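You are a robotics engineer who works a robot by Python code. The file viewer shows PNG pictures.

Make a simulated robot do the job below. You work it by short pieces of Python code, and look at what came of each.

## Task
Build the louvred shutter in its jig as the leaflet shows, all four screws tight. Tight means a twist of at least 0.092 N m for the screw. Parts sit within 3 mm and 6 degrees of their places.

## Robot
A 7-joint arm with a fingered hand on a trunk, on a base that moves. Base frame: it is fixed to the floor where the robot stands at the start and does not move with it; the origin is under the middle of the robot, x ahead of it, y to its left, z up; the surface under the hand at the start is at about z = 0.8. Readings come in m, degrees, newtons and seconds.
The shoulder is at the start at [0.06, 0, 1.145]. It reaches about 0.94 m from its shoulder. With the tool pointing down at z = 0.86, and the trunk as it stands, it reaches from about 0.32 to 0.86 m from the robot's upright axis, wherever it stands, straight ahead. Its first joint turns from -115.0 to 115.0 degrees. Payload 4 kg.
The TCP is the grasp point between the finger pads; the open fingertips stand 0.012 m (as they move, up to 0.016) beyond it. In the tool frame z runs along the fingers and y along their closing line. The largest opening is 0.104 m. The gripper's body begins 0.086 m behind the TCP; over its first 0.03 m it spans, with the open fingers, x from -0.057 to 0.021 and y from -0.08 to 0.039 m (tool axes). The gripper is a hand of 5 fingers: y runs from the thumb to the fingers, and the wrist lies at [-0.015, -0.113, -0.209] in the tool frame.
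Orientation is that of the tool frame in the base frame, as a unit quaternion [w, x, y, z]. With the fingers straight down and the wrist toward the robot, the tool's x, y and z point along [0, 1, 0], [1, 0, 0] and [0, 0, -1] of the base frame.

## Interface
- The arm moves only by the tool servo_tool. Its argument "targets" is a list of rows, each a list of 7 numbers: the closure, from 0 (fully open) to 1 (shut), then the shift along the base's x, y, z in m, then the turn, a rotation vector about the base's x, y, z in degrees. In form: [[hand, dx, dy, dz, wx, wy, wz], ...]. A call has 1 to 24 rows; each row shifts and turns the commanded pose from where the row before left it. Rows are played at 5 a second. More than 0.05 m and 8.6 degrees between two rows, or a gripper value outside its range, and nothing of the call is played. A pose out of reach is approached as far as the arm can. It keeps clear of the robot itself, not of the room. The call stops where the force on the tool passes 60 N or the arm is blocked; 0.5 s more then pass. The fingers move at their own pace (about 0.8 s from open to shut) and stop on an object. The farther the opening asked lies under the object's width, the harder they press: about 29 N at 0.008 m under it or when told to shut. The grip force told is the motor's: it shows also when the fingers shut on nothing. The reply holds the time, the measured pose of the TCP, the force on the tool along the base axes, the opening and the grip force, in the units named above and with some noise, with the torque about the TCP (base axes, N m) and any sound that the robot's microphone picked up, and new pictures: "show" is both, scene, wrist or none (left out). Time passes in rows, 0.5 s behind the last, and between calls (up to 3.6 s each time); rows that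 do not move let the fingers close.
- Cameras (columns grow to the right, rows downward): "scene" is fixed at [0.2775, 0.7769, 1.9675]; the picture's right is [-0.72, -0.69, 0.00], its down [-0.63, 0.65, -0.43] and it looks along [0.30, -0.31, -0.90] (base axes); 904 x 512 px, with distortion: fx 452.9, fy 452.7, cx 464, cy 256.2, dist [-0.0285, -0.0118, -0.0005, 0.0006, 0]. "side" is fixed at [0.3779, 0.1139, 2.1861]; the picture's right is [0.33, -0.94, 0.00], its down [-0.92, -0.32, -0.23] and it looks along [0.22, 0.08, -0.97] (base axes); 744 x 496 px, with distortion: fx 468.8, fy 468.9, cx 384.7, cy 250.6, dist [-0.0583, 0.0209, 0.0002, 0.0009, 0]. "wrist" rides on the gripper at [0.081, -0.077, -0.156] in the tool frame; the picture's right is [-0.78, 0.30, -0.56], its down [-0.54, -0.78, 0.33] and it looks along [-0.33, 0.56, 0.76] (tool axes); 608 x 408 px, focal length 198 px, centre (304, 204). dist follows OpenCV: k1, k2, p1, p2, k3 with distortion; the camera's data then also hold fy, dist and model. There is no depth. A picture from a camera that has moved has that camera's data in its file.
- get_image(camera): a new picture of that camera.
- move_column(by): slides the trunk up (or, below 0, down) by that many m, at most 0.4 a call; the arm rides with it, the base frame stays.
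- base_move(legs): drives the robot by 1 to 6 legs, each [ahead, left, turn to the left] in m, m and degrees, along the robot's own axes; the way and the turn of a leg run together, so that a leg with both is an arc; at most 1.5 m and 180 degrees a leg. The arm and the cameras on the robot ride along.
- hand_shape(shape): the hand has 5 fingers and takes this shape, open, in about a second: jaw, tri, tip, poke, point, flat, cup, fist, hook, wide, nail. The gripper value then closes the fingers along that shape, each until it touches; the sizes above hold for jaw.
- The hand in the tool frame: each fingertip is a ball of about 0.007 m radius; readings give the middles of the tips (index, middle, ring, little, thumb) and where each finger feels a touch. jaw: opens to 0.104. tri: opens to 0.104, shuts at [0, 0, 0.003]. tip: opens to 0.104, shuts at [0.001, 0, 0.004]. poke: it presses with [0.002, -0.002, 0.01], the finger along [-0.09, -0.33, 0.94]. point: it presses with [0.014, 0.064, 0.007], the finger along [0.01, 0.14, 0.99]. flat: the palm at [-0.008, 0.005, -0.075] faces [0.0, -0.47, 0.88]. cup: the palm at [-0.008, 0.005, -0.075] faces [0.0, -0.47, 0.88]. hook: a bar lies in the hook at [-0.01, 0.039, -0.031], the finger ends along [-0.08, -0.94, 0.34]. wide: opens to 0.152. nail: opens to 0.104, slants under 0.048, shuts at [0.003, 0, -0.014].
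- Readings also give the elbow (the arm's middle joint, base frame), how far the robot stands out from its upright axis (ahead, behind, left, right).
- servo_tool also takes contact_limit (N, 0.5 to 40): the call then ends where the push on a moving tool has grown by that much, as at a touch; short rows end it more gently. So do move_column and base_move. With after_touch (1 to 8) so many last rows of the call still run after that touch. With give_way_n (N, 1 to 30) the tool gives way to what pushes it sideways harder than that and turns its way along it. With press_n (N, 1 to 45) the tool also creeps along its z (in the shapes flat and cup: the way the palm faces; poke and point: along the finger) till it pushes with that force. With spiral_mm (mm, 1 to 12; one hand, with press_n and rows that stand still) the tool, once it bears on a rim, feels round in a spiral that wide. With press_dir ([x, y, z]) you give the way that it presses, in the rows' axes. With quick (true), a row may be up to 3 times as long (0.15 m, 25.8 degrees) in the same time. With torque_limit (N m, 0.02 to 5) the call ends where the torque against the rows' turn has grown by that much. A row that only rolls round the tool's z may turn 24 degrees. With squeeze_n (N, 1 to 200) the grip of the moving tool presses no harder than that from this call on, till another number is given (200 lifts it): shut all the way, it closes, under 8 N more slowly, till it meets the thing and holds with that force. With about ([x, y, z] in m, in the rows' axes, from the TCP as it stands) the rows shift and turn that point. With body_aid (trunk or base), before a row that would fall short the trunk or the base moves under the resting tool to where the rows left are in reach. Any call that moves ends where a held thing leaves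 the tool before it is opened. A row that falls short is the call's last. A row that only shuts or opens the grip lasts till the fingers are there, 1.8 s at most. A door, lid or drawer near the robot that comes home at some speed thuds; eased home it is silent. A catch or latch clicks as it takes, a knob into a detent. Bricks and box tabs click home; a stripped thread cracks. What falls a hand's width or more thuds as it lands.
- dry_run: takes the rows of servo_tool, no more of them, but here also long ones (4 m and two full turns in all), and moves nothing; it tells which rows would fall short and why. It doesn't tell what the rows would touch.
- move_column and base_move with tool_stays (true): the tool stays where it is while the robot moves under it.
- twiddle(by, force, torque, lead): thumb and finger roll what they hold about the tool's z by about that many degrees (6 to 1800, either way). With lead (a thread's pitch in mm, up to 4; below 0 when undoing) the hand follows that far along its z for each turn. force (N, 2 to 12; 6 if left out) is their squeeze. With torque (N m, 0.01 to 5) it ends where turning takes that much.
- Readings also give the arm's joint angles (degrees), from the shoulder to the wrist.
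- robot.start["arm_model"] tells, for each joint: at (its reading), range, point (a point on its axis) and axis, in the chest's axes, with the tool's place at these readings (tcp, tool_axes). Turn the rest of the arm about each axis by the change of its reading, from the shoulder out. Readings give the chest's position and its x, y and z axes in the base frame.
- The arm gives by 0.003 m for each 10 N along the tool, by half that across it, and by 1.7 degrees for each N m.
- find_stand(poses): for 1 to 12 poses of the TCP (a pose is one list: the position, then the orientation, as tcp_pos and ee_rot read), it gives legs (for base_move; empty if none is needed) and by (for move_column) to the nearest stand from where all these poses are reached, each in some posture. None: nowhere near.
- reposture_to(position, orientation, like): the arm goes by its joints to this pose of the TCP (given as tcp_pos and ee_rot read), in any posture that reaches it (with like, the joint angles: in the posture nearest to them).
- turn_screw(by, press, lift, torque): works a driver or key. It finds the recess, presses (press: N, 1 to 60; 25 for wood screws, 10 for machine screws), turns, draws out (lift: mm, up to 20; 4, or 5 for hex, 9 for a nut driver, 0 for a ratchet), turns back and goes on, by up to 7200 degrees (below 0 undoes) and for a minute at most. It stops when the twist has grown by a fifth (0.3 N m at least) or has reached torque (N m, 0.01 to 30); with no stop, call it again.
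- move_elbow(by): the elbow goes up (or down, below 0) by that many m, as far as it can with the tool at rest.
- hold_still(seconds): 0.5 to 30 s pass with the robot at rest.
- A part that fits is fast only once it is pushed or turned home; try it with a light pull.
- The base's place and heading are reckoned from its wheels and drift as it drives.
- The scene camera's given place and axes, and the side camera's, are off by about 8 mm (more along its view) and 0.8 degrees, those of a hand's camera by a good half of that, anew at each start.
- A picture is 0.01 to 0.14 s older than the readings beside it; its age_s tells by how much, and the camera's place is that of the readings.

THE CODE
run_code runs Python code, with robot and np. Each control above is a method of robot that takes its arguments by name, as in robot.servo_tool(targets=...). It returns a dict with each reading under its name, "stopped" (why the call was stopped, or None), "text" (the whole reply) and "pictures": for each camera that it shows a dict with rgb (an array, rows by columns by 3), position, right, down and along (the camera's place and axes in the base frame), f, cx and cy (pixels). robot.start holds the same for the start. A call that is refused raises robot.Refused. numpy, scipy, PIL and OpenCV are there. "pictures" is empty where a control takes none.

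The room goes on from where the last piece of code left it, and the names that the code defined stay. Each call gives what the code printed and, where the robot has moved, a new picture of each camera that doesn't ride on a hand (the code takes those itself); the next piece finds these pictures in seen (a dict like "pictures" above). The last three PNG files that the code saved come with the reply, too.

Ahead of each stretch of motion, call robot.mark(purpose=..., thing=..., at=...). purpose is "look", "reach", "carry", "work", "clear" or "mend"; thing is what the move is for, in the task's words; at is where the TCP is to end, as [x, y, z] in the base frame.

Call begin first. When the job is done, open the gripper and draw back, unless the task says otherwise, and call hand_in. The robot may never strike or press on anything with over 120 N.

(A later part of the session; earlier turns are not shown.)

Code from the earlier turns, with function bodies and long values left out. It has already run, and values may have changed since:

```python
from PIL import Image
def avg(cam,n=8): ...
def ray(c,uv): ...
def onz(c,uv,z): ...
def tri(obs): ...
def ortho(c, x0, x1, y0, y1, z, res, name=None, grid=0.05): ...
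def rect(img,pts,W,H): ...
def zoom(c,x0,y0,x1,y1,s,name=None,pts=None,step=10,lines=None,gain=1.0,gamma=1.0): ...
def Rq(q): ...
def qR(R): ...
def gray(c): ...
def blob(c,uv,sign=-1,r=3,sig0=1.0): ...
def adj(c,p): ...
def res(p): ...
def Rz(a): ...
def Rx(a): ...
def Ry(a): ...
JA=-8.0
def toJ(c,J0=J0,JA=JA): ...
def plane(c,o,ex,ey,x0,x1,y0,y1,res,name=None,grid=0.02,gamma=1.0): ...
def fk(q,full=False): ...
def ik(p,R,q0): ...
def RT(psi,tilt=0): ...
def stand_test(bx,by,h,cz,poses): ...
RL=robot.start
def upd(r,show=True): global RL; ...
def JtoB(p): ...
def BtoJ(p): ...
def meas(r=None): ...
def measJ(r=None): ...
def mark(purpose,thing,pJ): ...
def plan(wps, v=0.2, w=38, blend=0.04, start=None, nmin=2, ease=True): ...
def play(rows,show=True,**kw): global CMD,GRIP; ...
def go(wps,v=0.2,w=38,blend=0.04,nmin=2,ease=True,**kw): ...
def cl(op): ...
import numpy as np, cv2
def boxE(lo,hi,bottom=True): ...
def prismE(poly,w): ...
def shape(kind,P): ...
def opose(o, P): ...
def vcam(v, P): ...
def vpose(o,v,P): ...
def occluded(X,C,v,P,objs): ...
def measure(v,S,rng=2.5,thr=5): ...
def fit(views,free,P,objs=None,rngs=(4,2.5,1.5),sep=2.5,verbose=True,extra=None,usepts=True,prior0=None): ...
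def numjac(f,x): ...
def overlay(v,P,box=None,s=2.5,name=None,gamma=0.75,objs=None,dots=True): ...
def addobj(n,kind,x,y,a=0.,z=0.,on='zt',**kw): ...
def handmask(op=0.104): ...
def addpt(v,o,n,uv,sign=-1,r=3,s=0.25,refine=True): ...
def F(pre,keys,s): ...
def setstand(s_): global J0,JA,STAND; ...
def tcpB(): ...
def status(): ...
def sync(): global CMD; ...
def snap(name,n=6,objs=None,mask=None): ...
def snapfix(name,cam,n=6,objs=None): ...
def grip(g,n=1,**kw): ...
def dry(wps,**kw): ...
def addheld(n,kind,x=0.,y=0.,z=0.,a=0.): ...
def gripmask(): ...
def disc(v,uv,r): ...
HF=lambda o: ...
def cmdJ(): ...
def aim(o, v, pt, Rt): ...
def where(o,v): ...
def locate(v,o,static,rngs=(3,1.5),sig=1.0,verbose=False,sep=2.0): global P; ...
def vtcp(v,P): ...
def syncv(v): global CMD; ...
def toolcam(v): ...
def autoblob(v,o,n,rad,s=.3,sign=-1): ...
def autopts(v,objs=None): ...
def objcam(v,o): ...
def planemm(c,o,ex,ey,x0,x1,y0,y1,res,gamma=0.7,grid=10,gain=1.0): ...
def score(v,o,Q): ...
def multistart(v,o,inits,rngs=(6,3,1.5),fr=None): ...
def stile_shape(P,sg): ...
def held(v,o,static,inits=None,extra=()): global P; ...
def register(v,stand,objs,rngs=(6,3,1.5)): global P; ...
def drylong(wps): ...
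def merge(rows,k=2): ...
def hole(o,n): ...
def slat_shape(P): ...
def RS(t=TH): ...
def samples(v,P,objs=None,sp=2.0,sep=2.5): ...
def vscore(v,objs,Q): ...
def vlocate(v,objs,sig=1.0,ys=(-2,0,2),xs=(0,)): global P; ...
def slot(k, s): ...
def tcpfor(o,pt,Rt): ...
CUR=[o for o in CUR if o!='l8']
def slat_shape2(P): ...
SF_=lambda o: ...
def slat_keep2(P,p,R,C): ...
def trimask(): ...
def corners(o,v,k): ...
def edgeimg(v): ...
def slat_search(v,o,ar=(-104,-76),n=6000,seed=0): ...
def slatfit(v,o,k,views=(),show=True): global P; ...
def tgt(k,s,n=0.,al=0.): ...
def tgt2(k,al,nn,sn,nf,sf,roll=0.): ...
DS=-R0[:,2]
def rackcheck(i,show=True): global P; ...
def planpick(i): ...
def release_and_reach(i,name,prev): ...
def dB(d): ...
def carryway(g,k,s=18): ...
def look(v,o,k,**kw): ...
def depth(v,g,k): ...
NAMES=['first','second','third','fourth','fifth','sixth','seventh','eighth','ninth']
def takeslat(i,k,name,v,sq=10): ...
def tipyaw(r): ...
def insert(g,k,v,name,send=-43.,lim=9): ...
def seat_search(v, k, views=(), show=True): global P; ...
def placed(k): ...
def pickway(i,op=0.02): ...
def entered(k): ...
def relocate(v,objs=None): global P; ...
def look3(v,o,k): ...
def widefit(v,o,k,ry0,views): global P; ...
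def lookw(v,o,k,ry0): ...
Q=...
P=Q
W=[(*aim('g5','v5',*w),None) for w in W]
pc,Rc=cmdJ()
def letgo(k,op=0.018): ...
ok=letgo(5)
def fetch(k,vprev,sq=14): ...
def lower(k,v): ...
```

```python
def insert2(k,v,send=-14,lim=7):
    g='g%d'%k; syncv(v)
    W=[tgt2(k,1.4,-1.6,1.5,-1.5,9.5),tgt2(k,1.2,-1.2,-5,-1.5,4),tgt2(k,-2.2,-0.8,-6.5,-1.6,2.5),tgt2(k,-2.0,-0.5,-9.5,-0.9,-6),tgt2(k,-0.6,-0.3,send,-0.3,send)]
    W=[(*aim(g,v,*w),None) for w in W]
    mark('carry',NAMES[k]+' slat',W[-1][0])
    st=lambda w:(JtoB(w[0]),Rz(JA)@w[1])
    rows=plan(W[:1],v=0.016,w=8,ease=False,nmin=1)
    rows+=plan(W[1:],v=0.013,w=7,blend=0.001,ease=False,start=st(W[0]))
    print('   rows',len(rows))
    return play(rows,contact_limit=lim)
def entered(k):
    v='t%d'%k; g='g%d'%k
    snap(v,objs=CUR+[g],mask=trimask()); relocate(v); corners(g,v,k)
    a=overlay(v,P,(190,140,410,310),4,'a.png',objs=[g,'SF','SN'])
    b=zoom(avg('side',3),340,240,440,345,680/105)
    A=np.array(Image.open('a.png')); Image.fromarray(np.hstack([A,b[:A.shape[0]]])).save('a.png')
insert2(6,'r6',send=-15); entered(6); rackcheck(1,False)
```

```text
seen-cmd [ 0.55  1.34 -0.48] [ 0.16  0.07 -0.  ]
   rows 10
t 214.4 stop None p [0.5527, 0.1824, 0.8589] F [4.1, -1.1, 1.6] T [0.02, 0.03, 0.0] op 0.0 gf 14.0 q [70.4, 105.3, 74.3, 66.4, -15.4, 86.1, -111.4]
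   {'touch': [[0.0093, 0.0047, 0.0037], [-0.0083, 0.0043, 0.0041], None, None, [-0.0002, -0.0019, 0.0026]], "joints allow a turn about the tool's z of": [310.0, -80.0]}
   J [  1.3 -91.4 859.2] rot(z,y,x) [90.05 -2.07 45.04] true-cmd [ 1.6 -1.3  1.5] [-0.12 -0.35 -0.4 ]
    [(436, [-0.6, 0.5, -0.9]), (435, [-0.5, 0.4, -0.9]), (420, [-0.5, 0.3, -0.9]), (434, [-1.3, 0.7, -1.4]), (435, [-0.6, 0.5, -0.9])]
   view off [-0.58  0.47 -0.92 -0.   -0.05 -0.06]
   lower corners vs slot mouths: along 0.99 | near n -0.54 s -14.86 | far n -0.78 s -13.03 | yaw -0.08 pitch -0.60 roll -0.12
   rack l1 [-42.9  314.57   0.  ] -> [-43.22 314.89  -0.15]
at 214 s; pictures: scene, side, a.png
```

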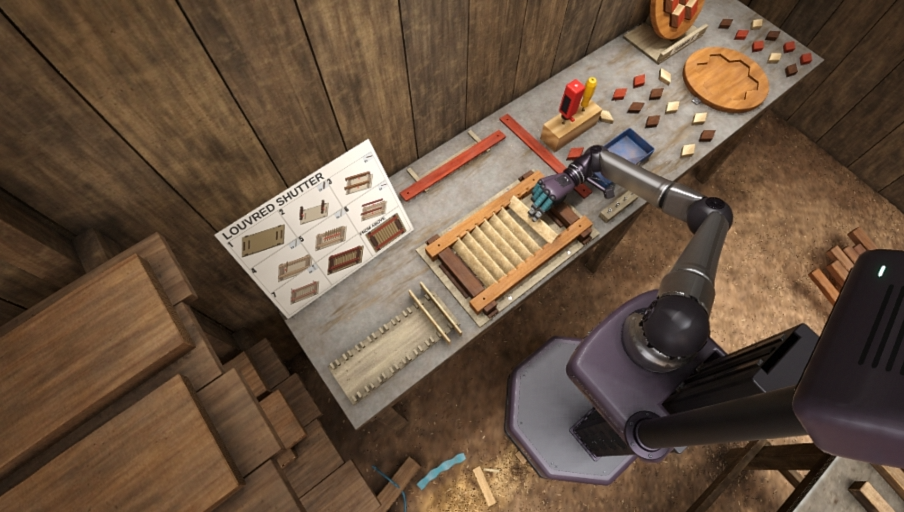

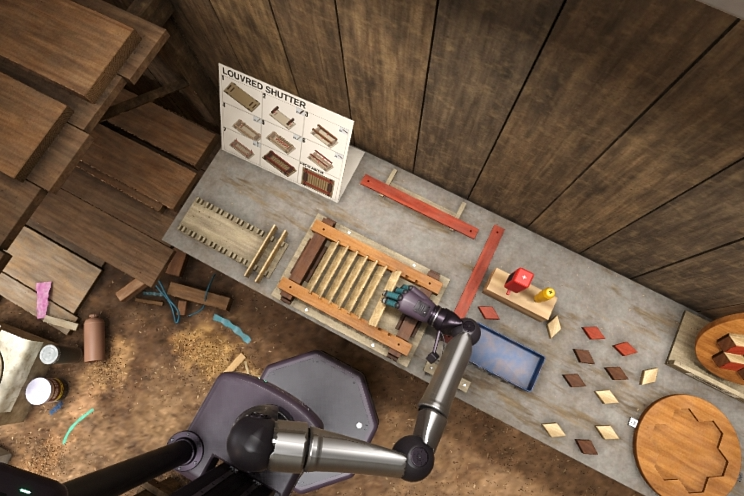

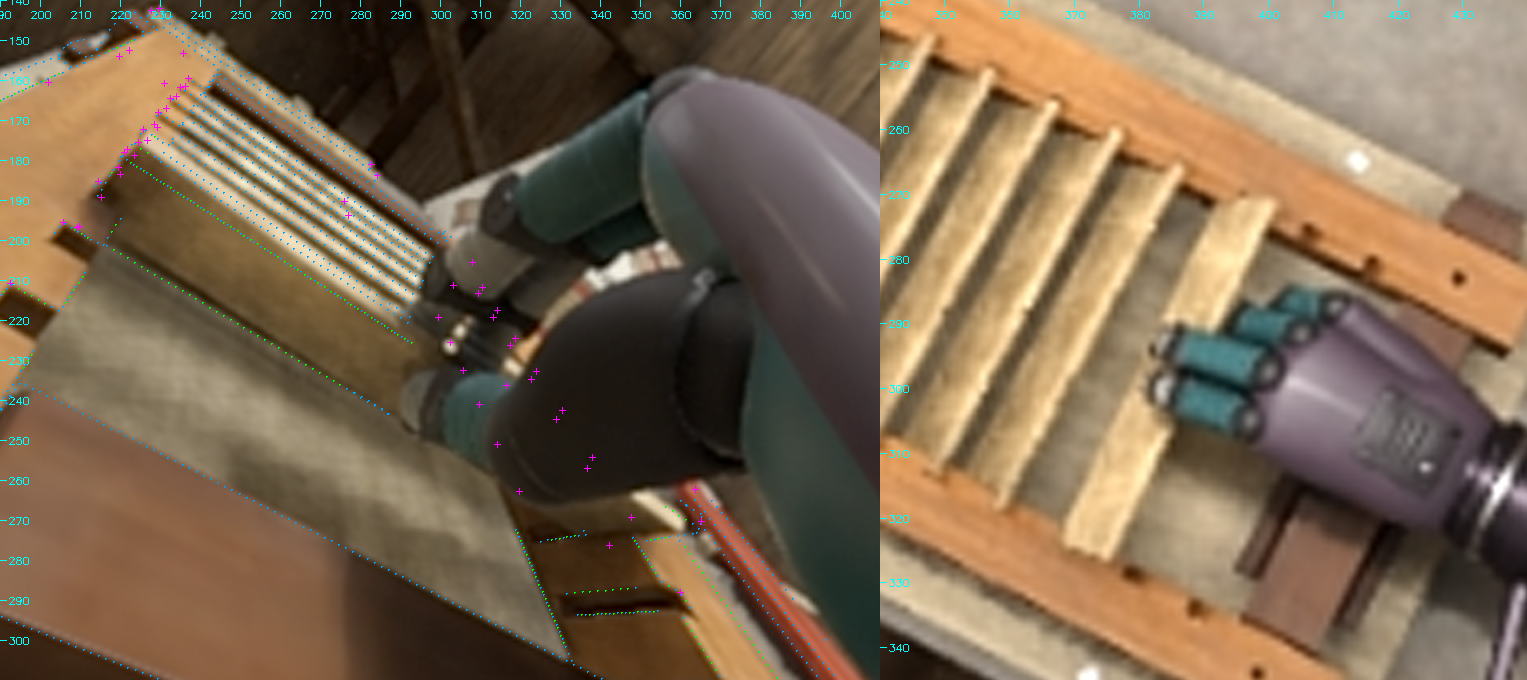

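```python
lookw('v6','g6',6,5)
```

```text
[(434, [-0.6, 0.5, -0.9]), (430, [-0.5, 0.4, -0.9]), (420, [-0.5, 0.3, -0.9]), (433, [-1.2, 0.7, -1.4]), (434, [-0.6, 0.5, -0.9])]
   view off [-0.57  0.46 -0.92 -0.   -0.05 -0.06]
[  0.8  -0.6   5.  -90.3  -1.9   6. ] 627 151 [  1.9  -1.    3.5 -90.4  -3.6   6.1]
[  0.6  -0.6   5.3 -90.2  -1.5   6.1] 627 151 [  1.9  -1.    3.5 -90.4  -3.6   6. ]
[  0.5  -0.6   5.5 -90.1  -1.5   6.3] 627 151 [  1.9  -1.    3.5 -90.4  -3.6   6.1]
   lower corners vs slot mouths: along -0.77 | near n -0.39 s -7.52 | far n 0.20 s -20.29 | yaw 0.20 pitch 4.18 roll -0.07
at 214 s; pictures: a.png
```

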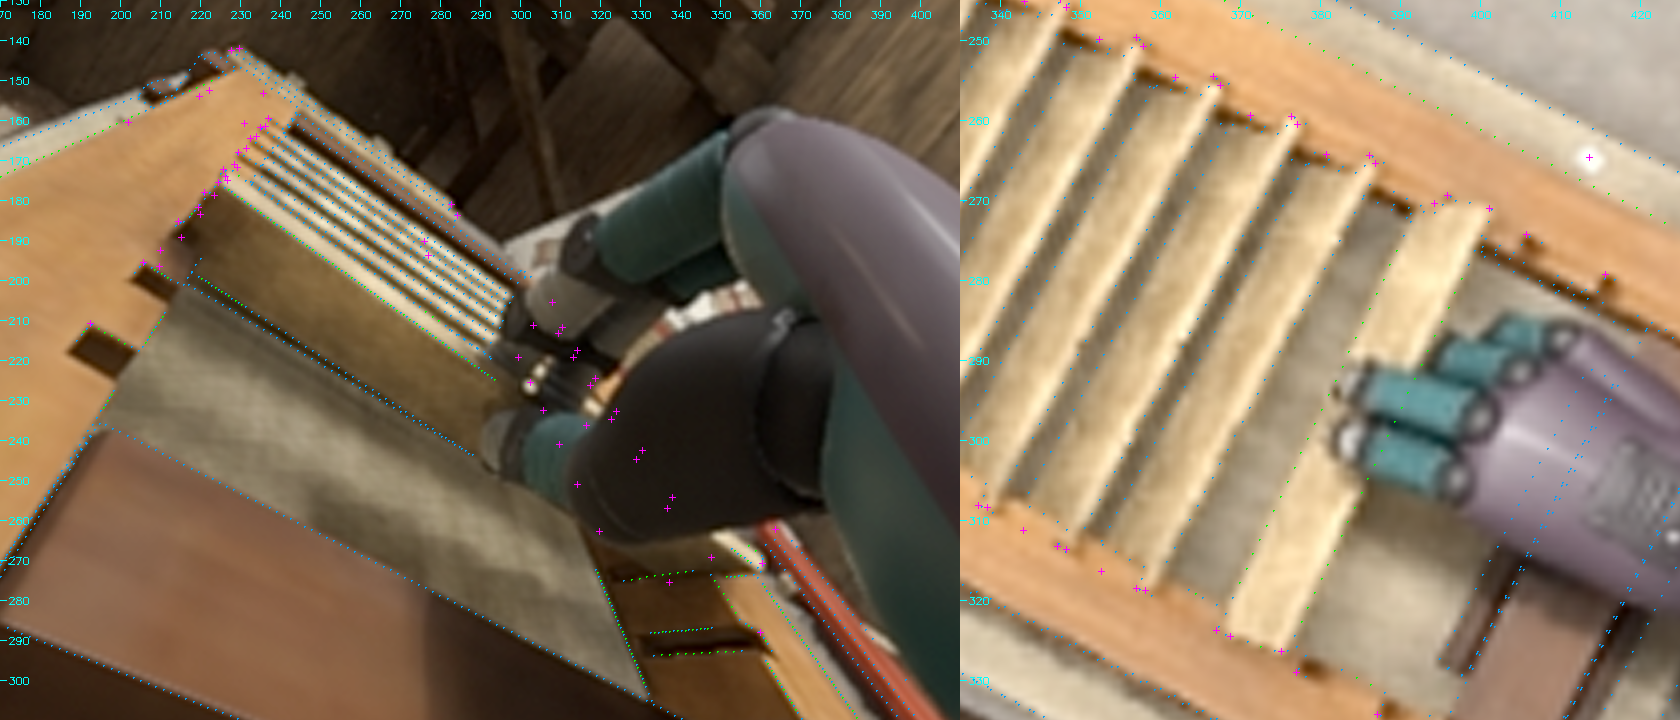

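```python
w=aim('g6','v6',*tgt2(6,0.3,-0.2,-18,0,-20))
mark('carry','seventh slat',w[0])
r=go([(*w,None)],v=0.012,w=7,ease=False,contact_limit=8)
ok=letgo(6); print(ok)
if ok: fetch(7,'u6')
```

```text
t 215.5 stop None p [0.5519, 0.1873, 0.8542] F [2.2, -0.6, 1.4] T [0.02, 0.02, -0.02] op 0.0 gf 14.0 q [72.5, 106.1, 74.3, 69.3, -16.1, 82.9, -113.1]
   {'touch': [[0.0092, 0.0038, 0.0044], [-0.0081, 0.0039, 0.0039], None, None, [0.0002, -0.0026, 0.0031]], "joints allow a turn about the tool's z of": [320.0, -80.0]}
   J [ -0.8 -87.3 854.6] rot(z,y,x) [90.21 -5.08 44.91] true-cmd [ 0.4 -0.5  0.6] [-0.3  -0.02  0.01]
    [(431, [-0.6, 0.4, -1.0]), (463, [-0.6, 0.6, -1.1]), (484, [0.0, -0.0, -0.6]), (464, [-0.6, 0.6, -1.1]), (489, [0.1, 0.3, -0.6])]
   view off [ 0.06  0.31 -0.62  0.02  0.01  0.04]
   seat scores [(26, -42), (86, -40.6), (36, -39), (1, -37), (31, -34), (30, -30), (62, -25), (18, -20)]
True
   seen-cmd [-0.11 -0.15 -0.43] [-0.33  0.    0.02]
t 221.3 stop None p [0.5588, 0.5884, 0.8357] F [1.3, 0.0, 0.4] T [0.0, -0.01, 0.02] op 0.0186 gf 0.1 q [9.8, 67.4, 49.7, 98.3, -29.9, 17.3, -51.0]
   {"joints allow a turn about the tool's z of": [80.0, -160.0]}
   J [-43.8 314.7 837.5] rot(z,y,x) [89.73 -0.41  0.03] true-cmd [-0.9  0.5  1.5] [ 0.03 -0.41 -0.27]
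   view off [ 0.13  1.65 -0.63  0.05  0.03  0.08] 299
   tcp [-43.9 316.6 836.9] slat y 314.57
t 222.4 stop None p [0.559, 0.5881, 0.837] F [0.2, 0.4, -0.5] T [0.02, -0.04, 0.03] op 0.0013 gf 13.9 q [10.1, 67.3, 49.8, 98.5, -29.9, 17.4, -51.2]
   {'mean force': [0.16, 0.35, 0.29], 'touch': [[0.0092, 0.0022, 0.0035], [-0.0093, 0.0018, 0.0036], None, None, [-0.0001, -0.0043, 0.0031]], "joints allow a turn about the tool's z of": [80.0, -160.0]}
   J [-42.6 312.6 838. ] rot(z,y,x) [89.75 -0.46 -0.03] true-cmd [ 0.3 -0.4  2. ] [-0.02 -0.46 -0.25]
[[0.0086, 0.0078, 0.0037], [-0.0082, 0.0071, 0.0039], [-0.0251, -0.0067, -0.0572], [-0.0364, -0.0082, -0.0639], [0.0006, -0.0092, 0.0026]]
   in hand [-0.7  -1.01  4.03]
   yaw from tips -92.22704696741357
t 226.8 stop None p [0.5428, 0.1323, 0.8826] F [0.3, 0.4, -0.4] T [-0.02, -0.02, 0.04] op 0.001 gf 14.2 q [71.2, 102.4, 75.6, 60.8, -13.8, 93.8, -113.2]
   {'touch': [[0.008, 0.0025, 0.0036], [-0.0091, 0.0014, 0.0041], None, None, [-0.0002, -0.0029, 0.0038]], "joints allow a turn about the tool's z of": [310.0, -60.0]}
   J [  -0.7 -142.6  883.1] rot(z,y,x) [92.01 -3.38 45.1 ] true-cmd [ 0.9 -0.1  1.1] [ 0.09 -0.27 -0.4 ]
[[0.0081, 0.0073, 0.0041], [-0.0082, 0.0071, 0.0039], [-0.025, -0.0045, -0.0648], [-0.0369, -0.005, -0.0712], [0.0006, -0.0092, 0.0026]]
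    [(527, [-1.4, 0.4, -1.1]), (549, [-1.4, 0.5, -1.2]), (469, [-1.2, -0.3, -0.6]), (519, [-1.3, 0.3, -1.0]), (534, [-1.4, 0.5, -1.1])]
   view off [-1.38  0.48 -1.18  0.03 -0.06  0.  ]
{'q7': (102, 0.13)}
g7.x=0.07(0.47)  g7.y=-2.04(0.32)  g7.z=4.72(0.84)  g7.a=-90.77(0.38)  g7.rx=-2.81(0.65)  g7.ry=1.01(0.71)
   lower corners vs slot mouths: along 1.23 | near n -2.08 s 14.20 | far n 2.29 s 20.98 | yaw 1.46 pitch -2.20 roll 0.79
{'q7': (100, 0.17), 'q7S': (37, 0.17), 'q7D': (43, 0.31)}
g7.x=0.08(0.23)  g7.y=-2.19(0.22)  g7.z=4.75(0.32)  g7.a=-90.40(0.21)  g7.rx=-3.01(0.69)  g7.ry=1.70(0.33)
   lower corners vs slot mouths: along 0.96 | near n -2.86 s 15.24 | far n 2.80 s 19.99 | yaw 1.87 pitch -1.54 roll 0.56
at 227 s; pictures: scene, side, b.png, a.png
```

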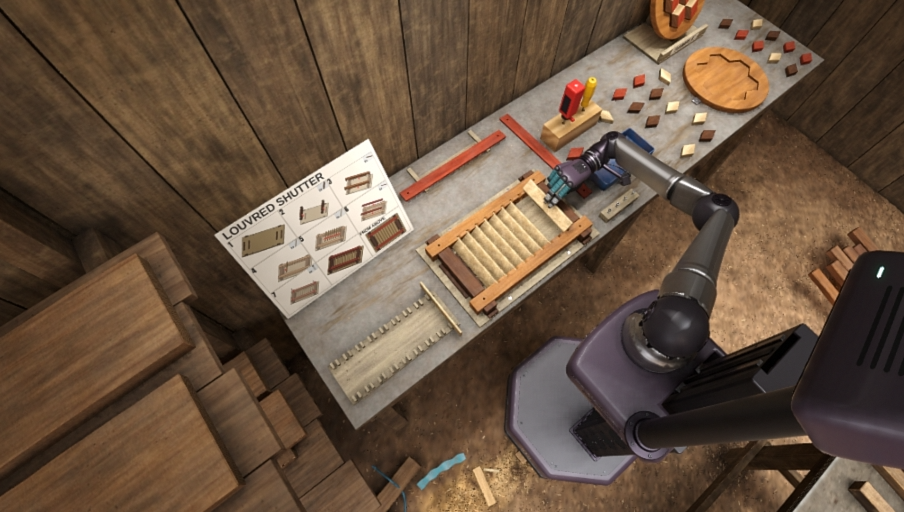

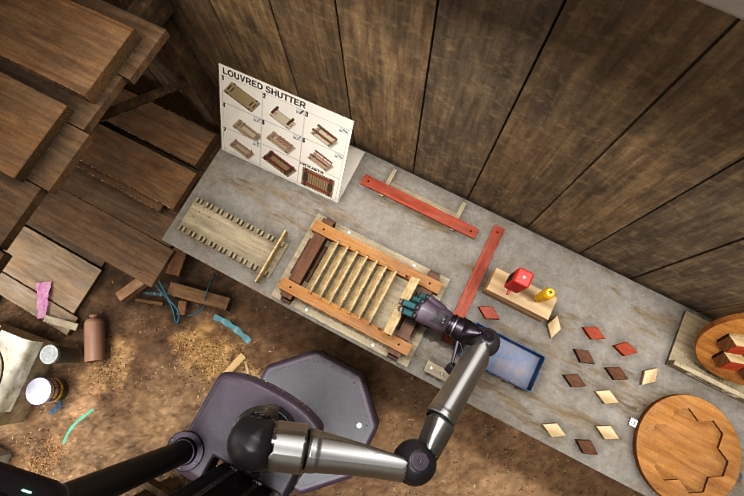

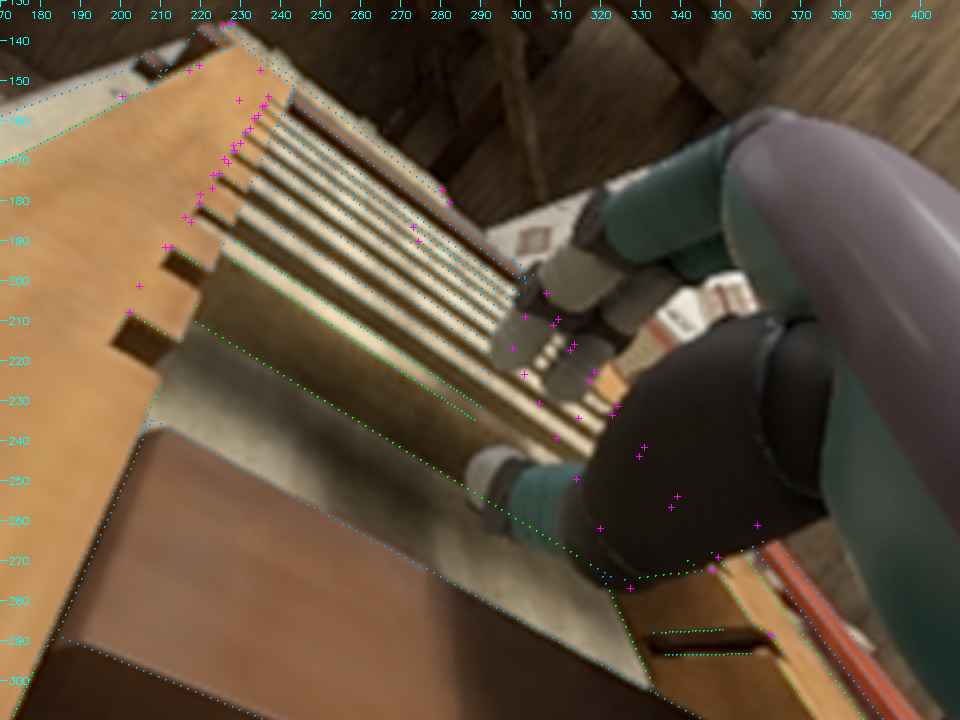

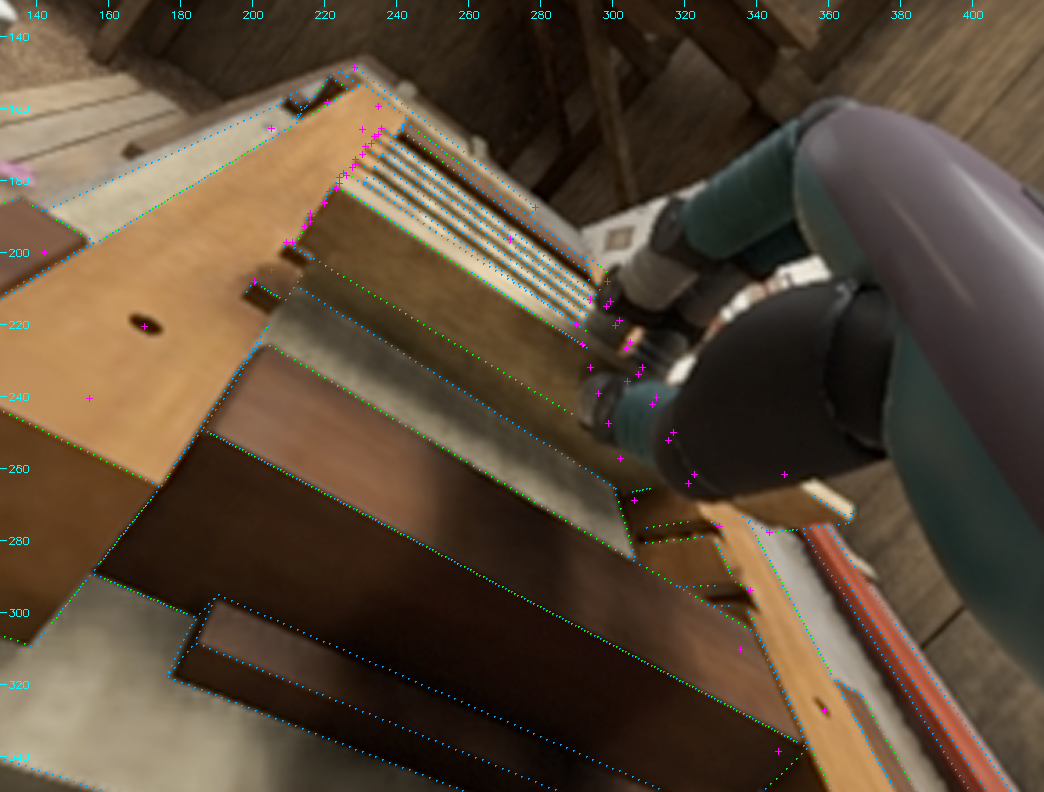

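```python
def lower(k,v):
    g='g%d'%k; syncv(v)
    w=aim(g,v,*tgt2(k,1.0,-1.8,4.5,-1.8,11))
    mark('carry',NAMES[k]+' slat',w[0])
    r=go([(*w,None)],v=0.035,w=15); print(r['fingertips'])
    return look3('r%d'%k,g,k)
def insert2(k,v,send=-14,lim=7):
    g='g%d'%k; syncv(v)
    W=[tgt2(k,1.0,-1.6,1.5,-1.5,9.0),tgt2(k,0.8,-1.1,-5.5,-1.5,3.5),tgt2(k,-1.2,-0.7,-7,-1.6,2.5),tgt2(k,-1.0,-0.5,-10.5,-0.9,-5),tgt2(k,-0.2,-0.3,send-1.5,-0.3,send+1.5)]
    W=[(*aim(g,v,*w),None) for w in W]
    mark('carry',NAMES[k]+' slat',W[-1][0])
    st=lambda w:(JtoB(w[0]),Rz(JA)@w[1])
    rows=plan(W[:1],v=0.016,w=8,ease=False,nmin=1)
    rows+=plan(W[1:],v=0.013,w=7,blend=0.001,ease=False,start=st(W[0]))
    print('   rows',len(rows))
    return play(rows,contact_limit=lim)
c=lower(7,'q7')
if -3<c[1]<0.5 and -3.5<c[3]<1 and c[2]>2:
    insert2(7,'r7',send=-15); lookw('t7','g7',7,2); rackcheck(0,False)
```

```text
seen-cmd [-0.42  0.4   0.09] [ 0.12 -0.34 -0.4 ]
t 227.9 stop None p [0.543, 0.1355, 0.8759] F [0.0, 0.4, 0.6] T [-0.03, 0.0, 0.0] op 0.001 gf 13.8 q [71.9, 102.8, 74.8, 62.3, -14.0, 91.3, -112.6]
   {'touch': [[0.0083, 0.003, 0.004], [-0.0086, 0.0026, 0.0042], None, None, [-0.0007, -0.0022, 0.0028]], "joints allow a turn about the tool's z of": [310.0, -70.0]}
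   J [  -0.3 -136.1  875.2] rot(z,y,x) [90.28 -3.75 44.61] true-cmd [2.  0.4 1.5] [0.09 0.21 0.29]
[[0.0081, 0.0073, 0.0041], [-0.0082, 0.0071, 0.0039], [-0.025, -0.0045, -0.0648], [-0.0369, -0.005, -0.0712], [0.0006, -0.0092, 0.0026]]
    [(569, [-1.6, -0.3, -1.0]), (555, [-1.6, -0.4, -0.9]), (507, [-1.5, -0.7, -0.8]), (561, [-1.6, -0.4, -0.8]), (573, [-0.4, 0.1, -1.5])]
   view off [-0.42  0.14 -1.46  0.02 -0.07 -0.05]
{'r7': (102, 0.1)}
g7.x=0.32(0.47)  g7.y=-2.30(0.33)  g7.z=4.43(0.83)  g7.a=-90.15(0.32)  g7.rx=-2.65(0.47)  g7.ry=1.97(0.65)
   lower corners vs slot mouths: along 2.58 | near n -1.26 s 4.78 | far n -0.23 s 9.68 | yaw 0.35 pitch -1.60 roll 0.46
{'r7': (103, 0.1), 'r7S': (42, 0.39), 'r7D': (38, 0.24)}
g7.x=-0.04(0.22)  g7.y=-2.14(0.33)  g7.z=5.14(0.31)  g7.a=-90.15(0.19)  g7.rx=-2.64(0.43)  g7.ry=1.97(0.33)
   lower corners vs slot mouths: along 2.38 | near n -1.66 s 5.47 | far n -0.60 s 10.36 | yaw 0.36 pitch -1.60 roll 0.47
   seen-cmd [1.75 0.5  0.19] [0.11 0.14 0.24]
   rows 11
t 229.8 stop stopped in row 7: the force on the tool changed by as much as was asked; the commanded pose now lies on the row's line, as far along as the tool got p [0.5433, 0.1417, 0.8693] F [2.4, -0.2, 0.8] T [0.0, 0.0, -0.01] op 0.0015 gf 13.9 q [73.4, 103.2, 74.3, 64.9, -14.3, 88.2, -113.0]
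   {'touch': [[0.0086, 0.0023, 0.0048], [-0.0087, 0.0014, 0.0036], None, None, [-0.0005, -0.0042, 0.0035]], "joints allow a turn about the tool's z of": [310.0, -70.0], 'stopped in row 7': "the force on the tool changed by as much as was asked; the commanded pose now lies on the row's line, as far along as the tool got"}
   J [  -2.9 -130.7  870.1] rot(z,y,x) [89.46 -5.2  44.33] true-cmd [-1.3  0.5  0.8] [-0.02 -0.11 -0.02]
    [(571, [-0.6, 0.3, -2.2]), (535, [-0.5, 0.2, -1.8]), (473, [-0.5, -0.2, -1.8]), (466, [-1.1, 0.2, -1.3]), (486, [-0.3, -0.2, -1.0])]
   view off [-0.61  0.33 -2.23 -0.01 -0.02 -0.01]
[ -1.3  -2.8   6.1 -88.9  -0.1   5.5] 685 165 [ -0.4  -3.2   5.  -89.4  -0.9   5.1]
[ -0.8  -2.7   5.2 -89.3  -0.3   4.8] 684 165 [ -0.4  -3.2   5.  -89.4  -0.9   5.1]
[ -1.1  -2.9   5.7 -89.1  -0.1   5.2] 685 165 [ -0.4  -3.2   5.  -89.4  -0.9   5.1]
   lower corners vs slot mouths: along -0.83 | near n -0.86 s -0.20 | far n 0.10 s -0.62 | yaw 0.31 pitch 0.15 roll 1.92
   rack l0 [-42.9 277.5   0. ] -> [-43.22 277.69  -0.06]
at 230 s; pictures: scene, side, a.png
```

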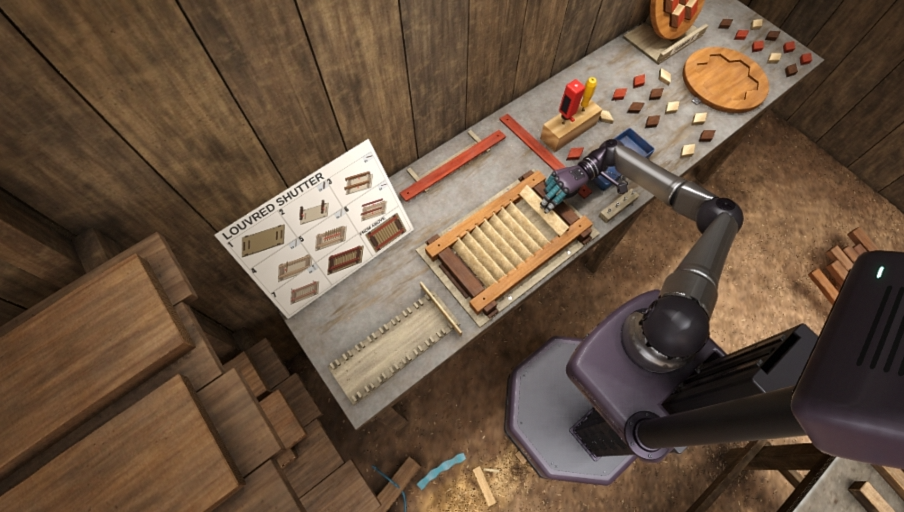

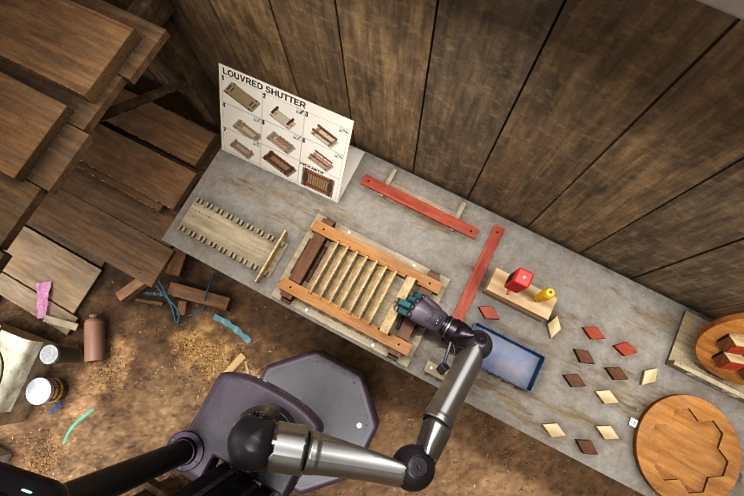

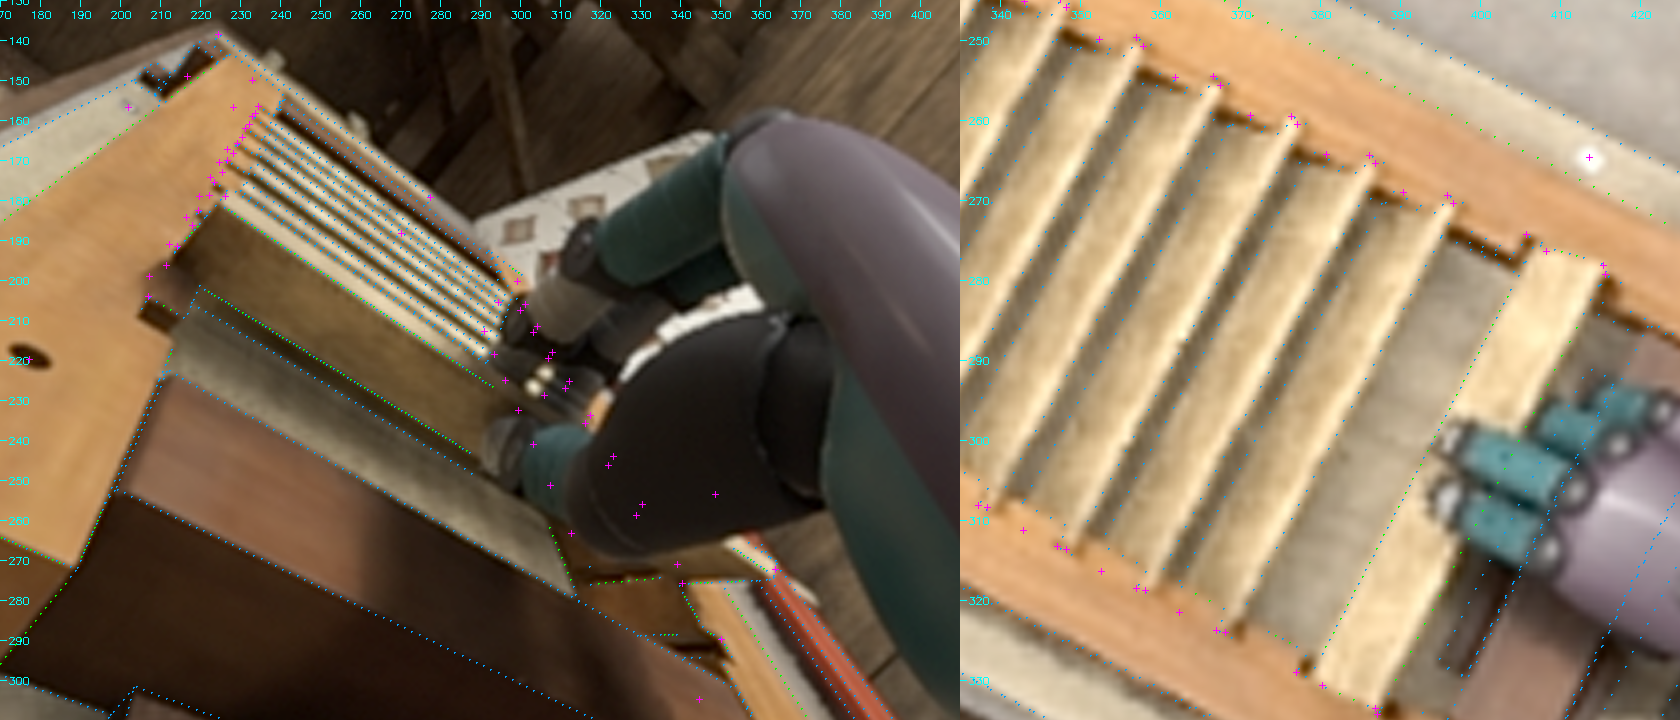

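```python
syncv('t7')
P['g7.rx']=-2.0; P['g7.a']=-89.9; P['g7.x']=-0.1; corners('g7','t7',7)
W=[tgt2(7,0.0,-0.1,-2,-0.3,-2),tgt2(7,0,0,-15,0,-15)]
W=[(*aim('g7','t7',*w),None) for w in W]
mark('carry','eighth slat',W[-1][0])
rows=plan(W[:1],v=0.006,w=4,ease=False,nmin=2)+plan(W[1:],v=0.016,ease=False,start=(JtoB(W[0][0]),Rz(JA)@W[0][1]))
r=play(rows,contact_limit=7)
lookw('v7','g7',7,5)
```

```text
seen-cmd [-1.89  0.77 -1.43] [-0.02 -0.12 -0.03]
   lower corners vs slot mouths: along -0.84 | near n -0.57 s -0.17 | far n -1.00 s -0.65 | yaw -0.14 pitch 0.16 roll 0.84
t 231.6 stop None p [0.5445, 0.1531, 0.8596] F [0.6, 0.3, 0.4] T [0.0, 0.0, 0.02] op 0.0015 gf 14.0 q [73.2, 103.7, 73.5, 66.3, -15.2, 86.0, -113.6]
   {'touch': [[0.0098, 0.0014, 0.0036], [-0.0087, 0.0024, 0.0042], None, None, [-0.0006, -0.0042, 0.0028]], "joints allow a turn about the tool's z of": [320.0, -80.0]}
   J [  -2.7 -121.3  860.2] rot(z,y,x) [89.52 -5.32 43.31] true-cmd [-0.1 -1.5  2.4] [-0.17  0.09 -0.02]
    [(561, [-0.6, 1.3, -2.3]), (568, [-0.4, 1.3, -2.2]), (451, [-0.4, 0.3, -1.5]), (459, [-1.1, 1.1, -1.6]), (497, [-0.4, 1.1, -1.7])]
   view off [-0.45  1.34 -2.23  0.02 -0.    0.05]
[ -1.9  -1.6   6.5 -91.8  14.2   0.3] 619 114 [ -0.6  -2.7   5.3 -89.6  -0.6   3.9]
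[ -0.1  -1.6   7.1 -90.1  17.8  -0.2] 621 101 [  0.7  -1.2   6.2 -88.6  -0.5   3.1]
[ -1.9  -1.7   6.5 -91.8  14.5   0.4] 620 114 [ -0.6  -2.7   5.3 -89.6  -0.6   3.9]
   lower corners vs slot mouths: along -0.44 | near n 0.09 s -16.23 | far n 0.68 s -12.79 | yaw 0.22 pitch -1.12 roll 1.17
at 232 s; pictures: scene, side, a.png
```

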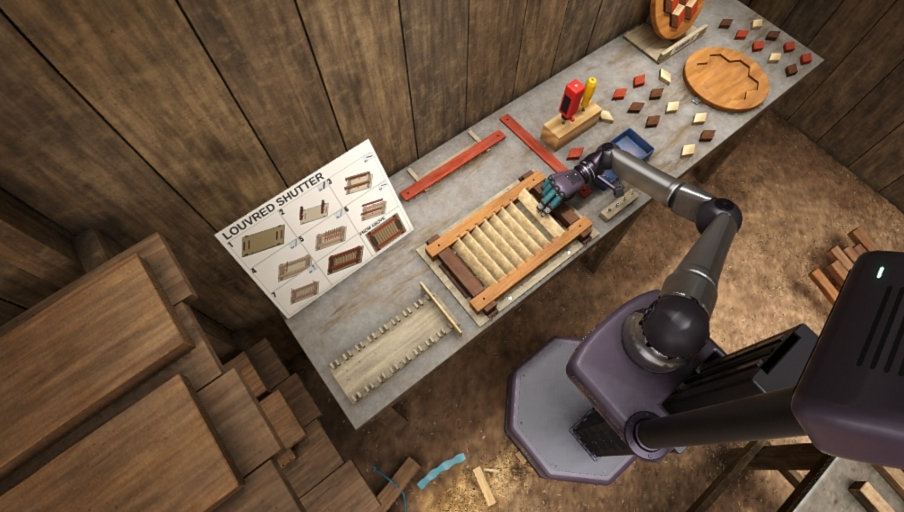

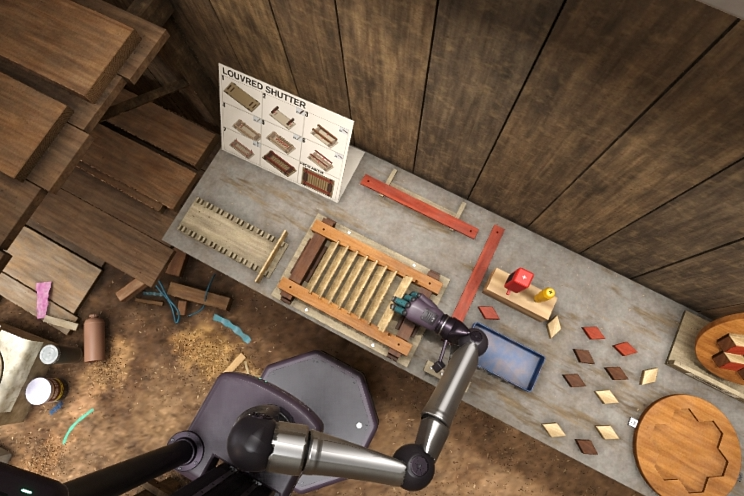

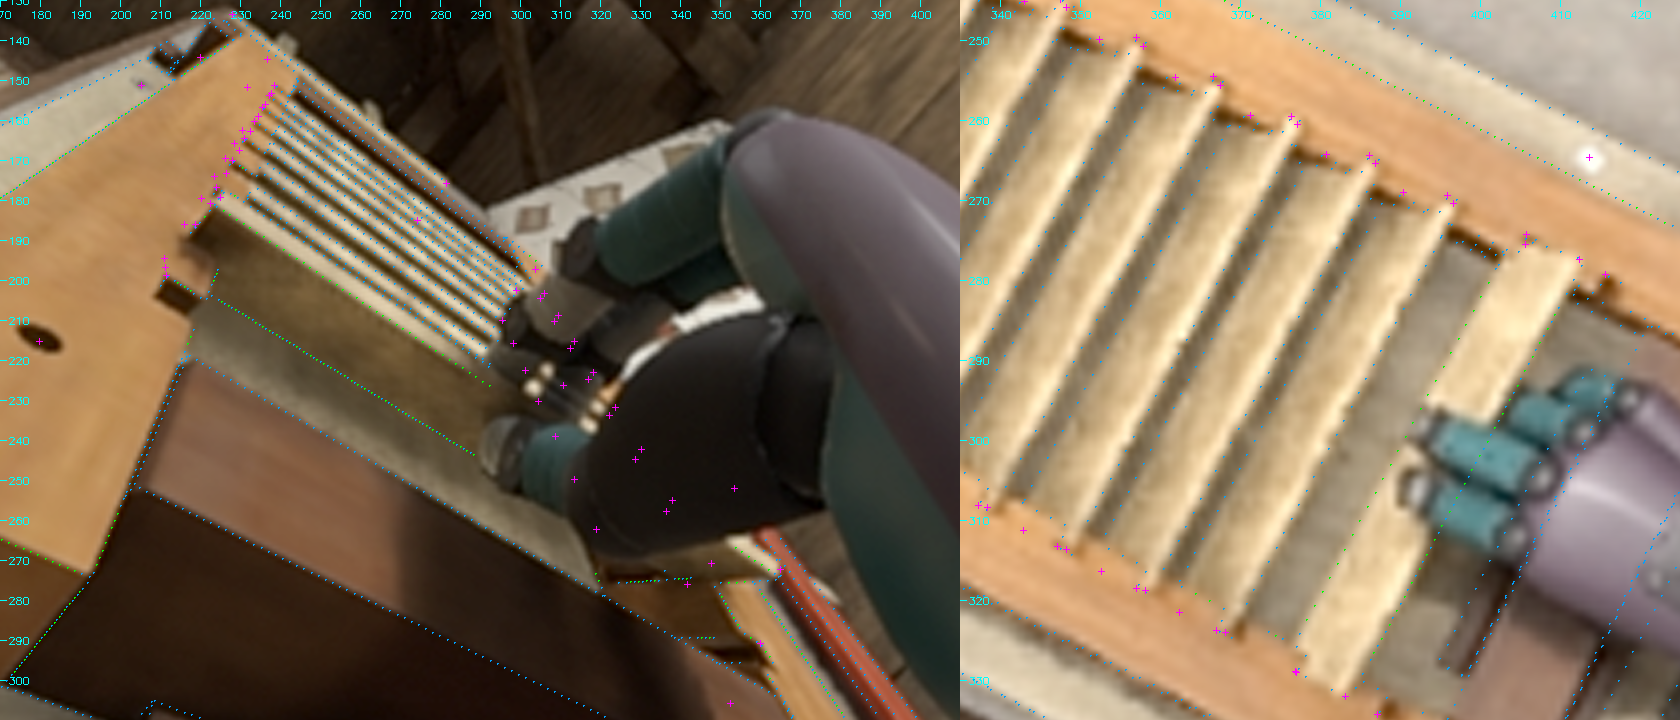

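```python
ok=letgo(7,0.017); print(ok, RL['touch'], RL['ft_force'])
if ok: fetch(8,'u7')
```

```text
[(521, [-0.8, 1.5, -2.7]), (532, [-0.4, 1.5, -2.5]), (435, [-0.4, 0.6, -1.9]), (360, [-1.2, 1.0, -1.6]), (420, [-0.4, 0.9, -1.8])]
   view off [-0.37  1.55 -2.46  0.    0.02  0.05]
   seat scores [(18, -42), (59, -40.6), (53, -39), (4, -37), (10, -34), (6, -30), (2, -25), (43, -20)]
True [None, None, None, None, [-0.0005, -0.0351, -0.0177]] [0.1, 0.3, 0.7]
   seen-cmd [-0.35 -0.18 -0.09] [-0.19  0.11  0.03]
t 236.8 stop None p [0.5551, 0.5543, 0.8374] F [0.4, 0.6, 0.6] T [-0.04, 0.01, 0.0] op 0.0184 gf 0.1 q [15.4, 68.0, 50.4, 100.6, -29.0, 18.6, -56.4]
   {"joints allow a turn about the tool's z of": [90.0, -160.0]}
   J [-42.4 277.  837. ] rot(z,y,x) [90.41 -0.29 -0.11] true-cmd [ 0.5 -0.2  1. ] [-0.11 -0.29  0.41]
   view off [-0.9   3.01 -0.56  0.11  0.11 -0.  ] 299
   tcp [-43.6 280.4 836.4] slat y 277.5
t 238.9 stop None p [0.5552, 0.551, 0.8371] F [0.0, 2.5, 0.3] T [0.01, -0.02, 0.07] op 0.0023 gf 14.1 q [16.0, 68.1, 50.6, 100.8, -29.1, 18.7, -56.8]
   {'mean force': [-0.18, 0.47, 0.21], 'touch': [[0.0093, 0.0016, 0.0039], [-0.0104, 0.0018, 0.0046], None, None, [-0.0007, -0.0037, 0.0034]], "joints allow a turn about the tool's z of": [90.0, -160.0]}
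   J [-41.8 273.6 835.8] rot(z,y,x) [90.46 -0.21 -0.23] true-cmd [ 1.1 -1.6 -0.2] [-0.23 -0.21  0.46]
[[0.0086, 0.0065, 0.0034], [-0.0098, 0.0069, 0.0036], [-0.0246, -0.0058, -0.064], [-0.0363, -0.0078, -0.0691], [0.0007, -0.0089, 0.0035]]
   in hand [-0.7  -0.75  4.56]
   yaw from tips -88.72696997994329
t 243.1 stop None p [0.5392, 0.0993, 0.883] F [0.8, 0.2, -0.3] T [0.01, 0.05, 0.0] op 0.0016 gf 14.3 q [70.4, 102.6, 74.6, 54.2, -12.9, 97.7, -112.7]
   {'touch': [[0.0086, 0.0021, 0.0027], [-0.0103, 0.0013, 0.0034], None, None, [-0.0011, -0.004, 0.0029]], "joints allow a turn about the tool's z of": [280.0, -30.0]}
   J [  -0.9 -174.4  884.5] rot(z,y,x) [88.95 -2.89 44.92] true-cmd [ 0.4 -0.3  2.8] [-0.11 -0.25  0.26]
[[0.0092, 0.0059, 0.0039], [-0.0098, 0.0069, 0.0036], [-0.0255, -0.004, -0.0656], [-0.0371, -0.0061, -0.0699], [-0.001, -0.0091, 0.0032]]
    [(500, [-1.0, 0.3, -1.5]), (509, [-1.0, 0.4, -1.5]), (501, [-1.0, 0.3, -1.5]), (501, [-1.0, 0.3, -1.5]), (503, [-1.0, 0.3, -1.5])]
   view off [-0.98  0.38 -1.55 -0.07  0.01 -0.02]
{'q8': (89, 0.09)}
g8.x=-0.81(0.47)  g8.y=-2.15(0.41)  g8.z=4.44(0.83)  g8.a=-90.83(0.32)  g8.rx=-0.58(0.44)  g8.ry=1.32(0.66)
   lower corners vs slot mouths: along 0.97 | near n 3.38 s 15.95 | far n -1.73 s 19.60 | yaw -1.61 pitch -1.27 roll 2.80
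{'q8': (89, 0.11), 'q8S': (12, 0.28), 'q8D': (39, 0.28)}
g8.x=-0.60(0.22)  g8.y=-1.89(0.32)  g8.z=4.11(0.34)  g8.a=-91.01(0.17)  g8.rx=-0.71(0.42)  g8.ry=0.95(0.33)
   lower corners vs slot mouths: along 0.96 | near n 3.85 s 15.08 | far n -1.91 s 19.81 | yaw -1.81 pitch -1.64 roll 2.67
at 243 s; pictures: scene, side, b.png, a.png
```

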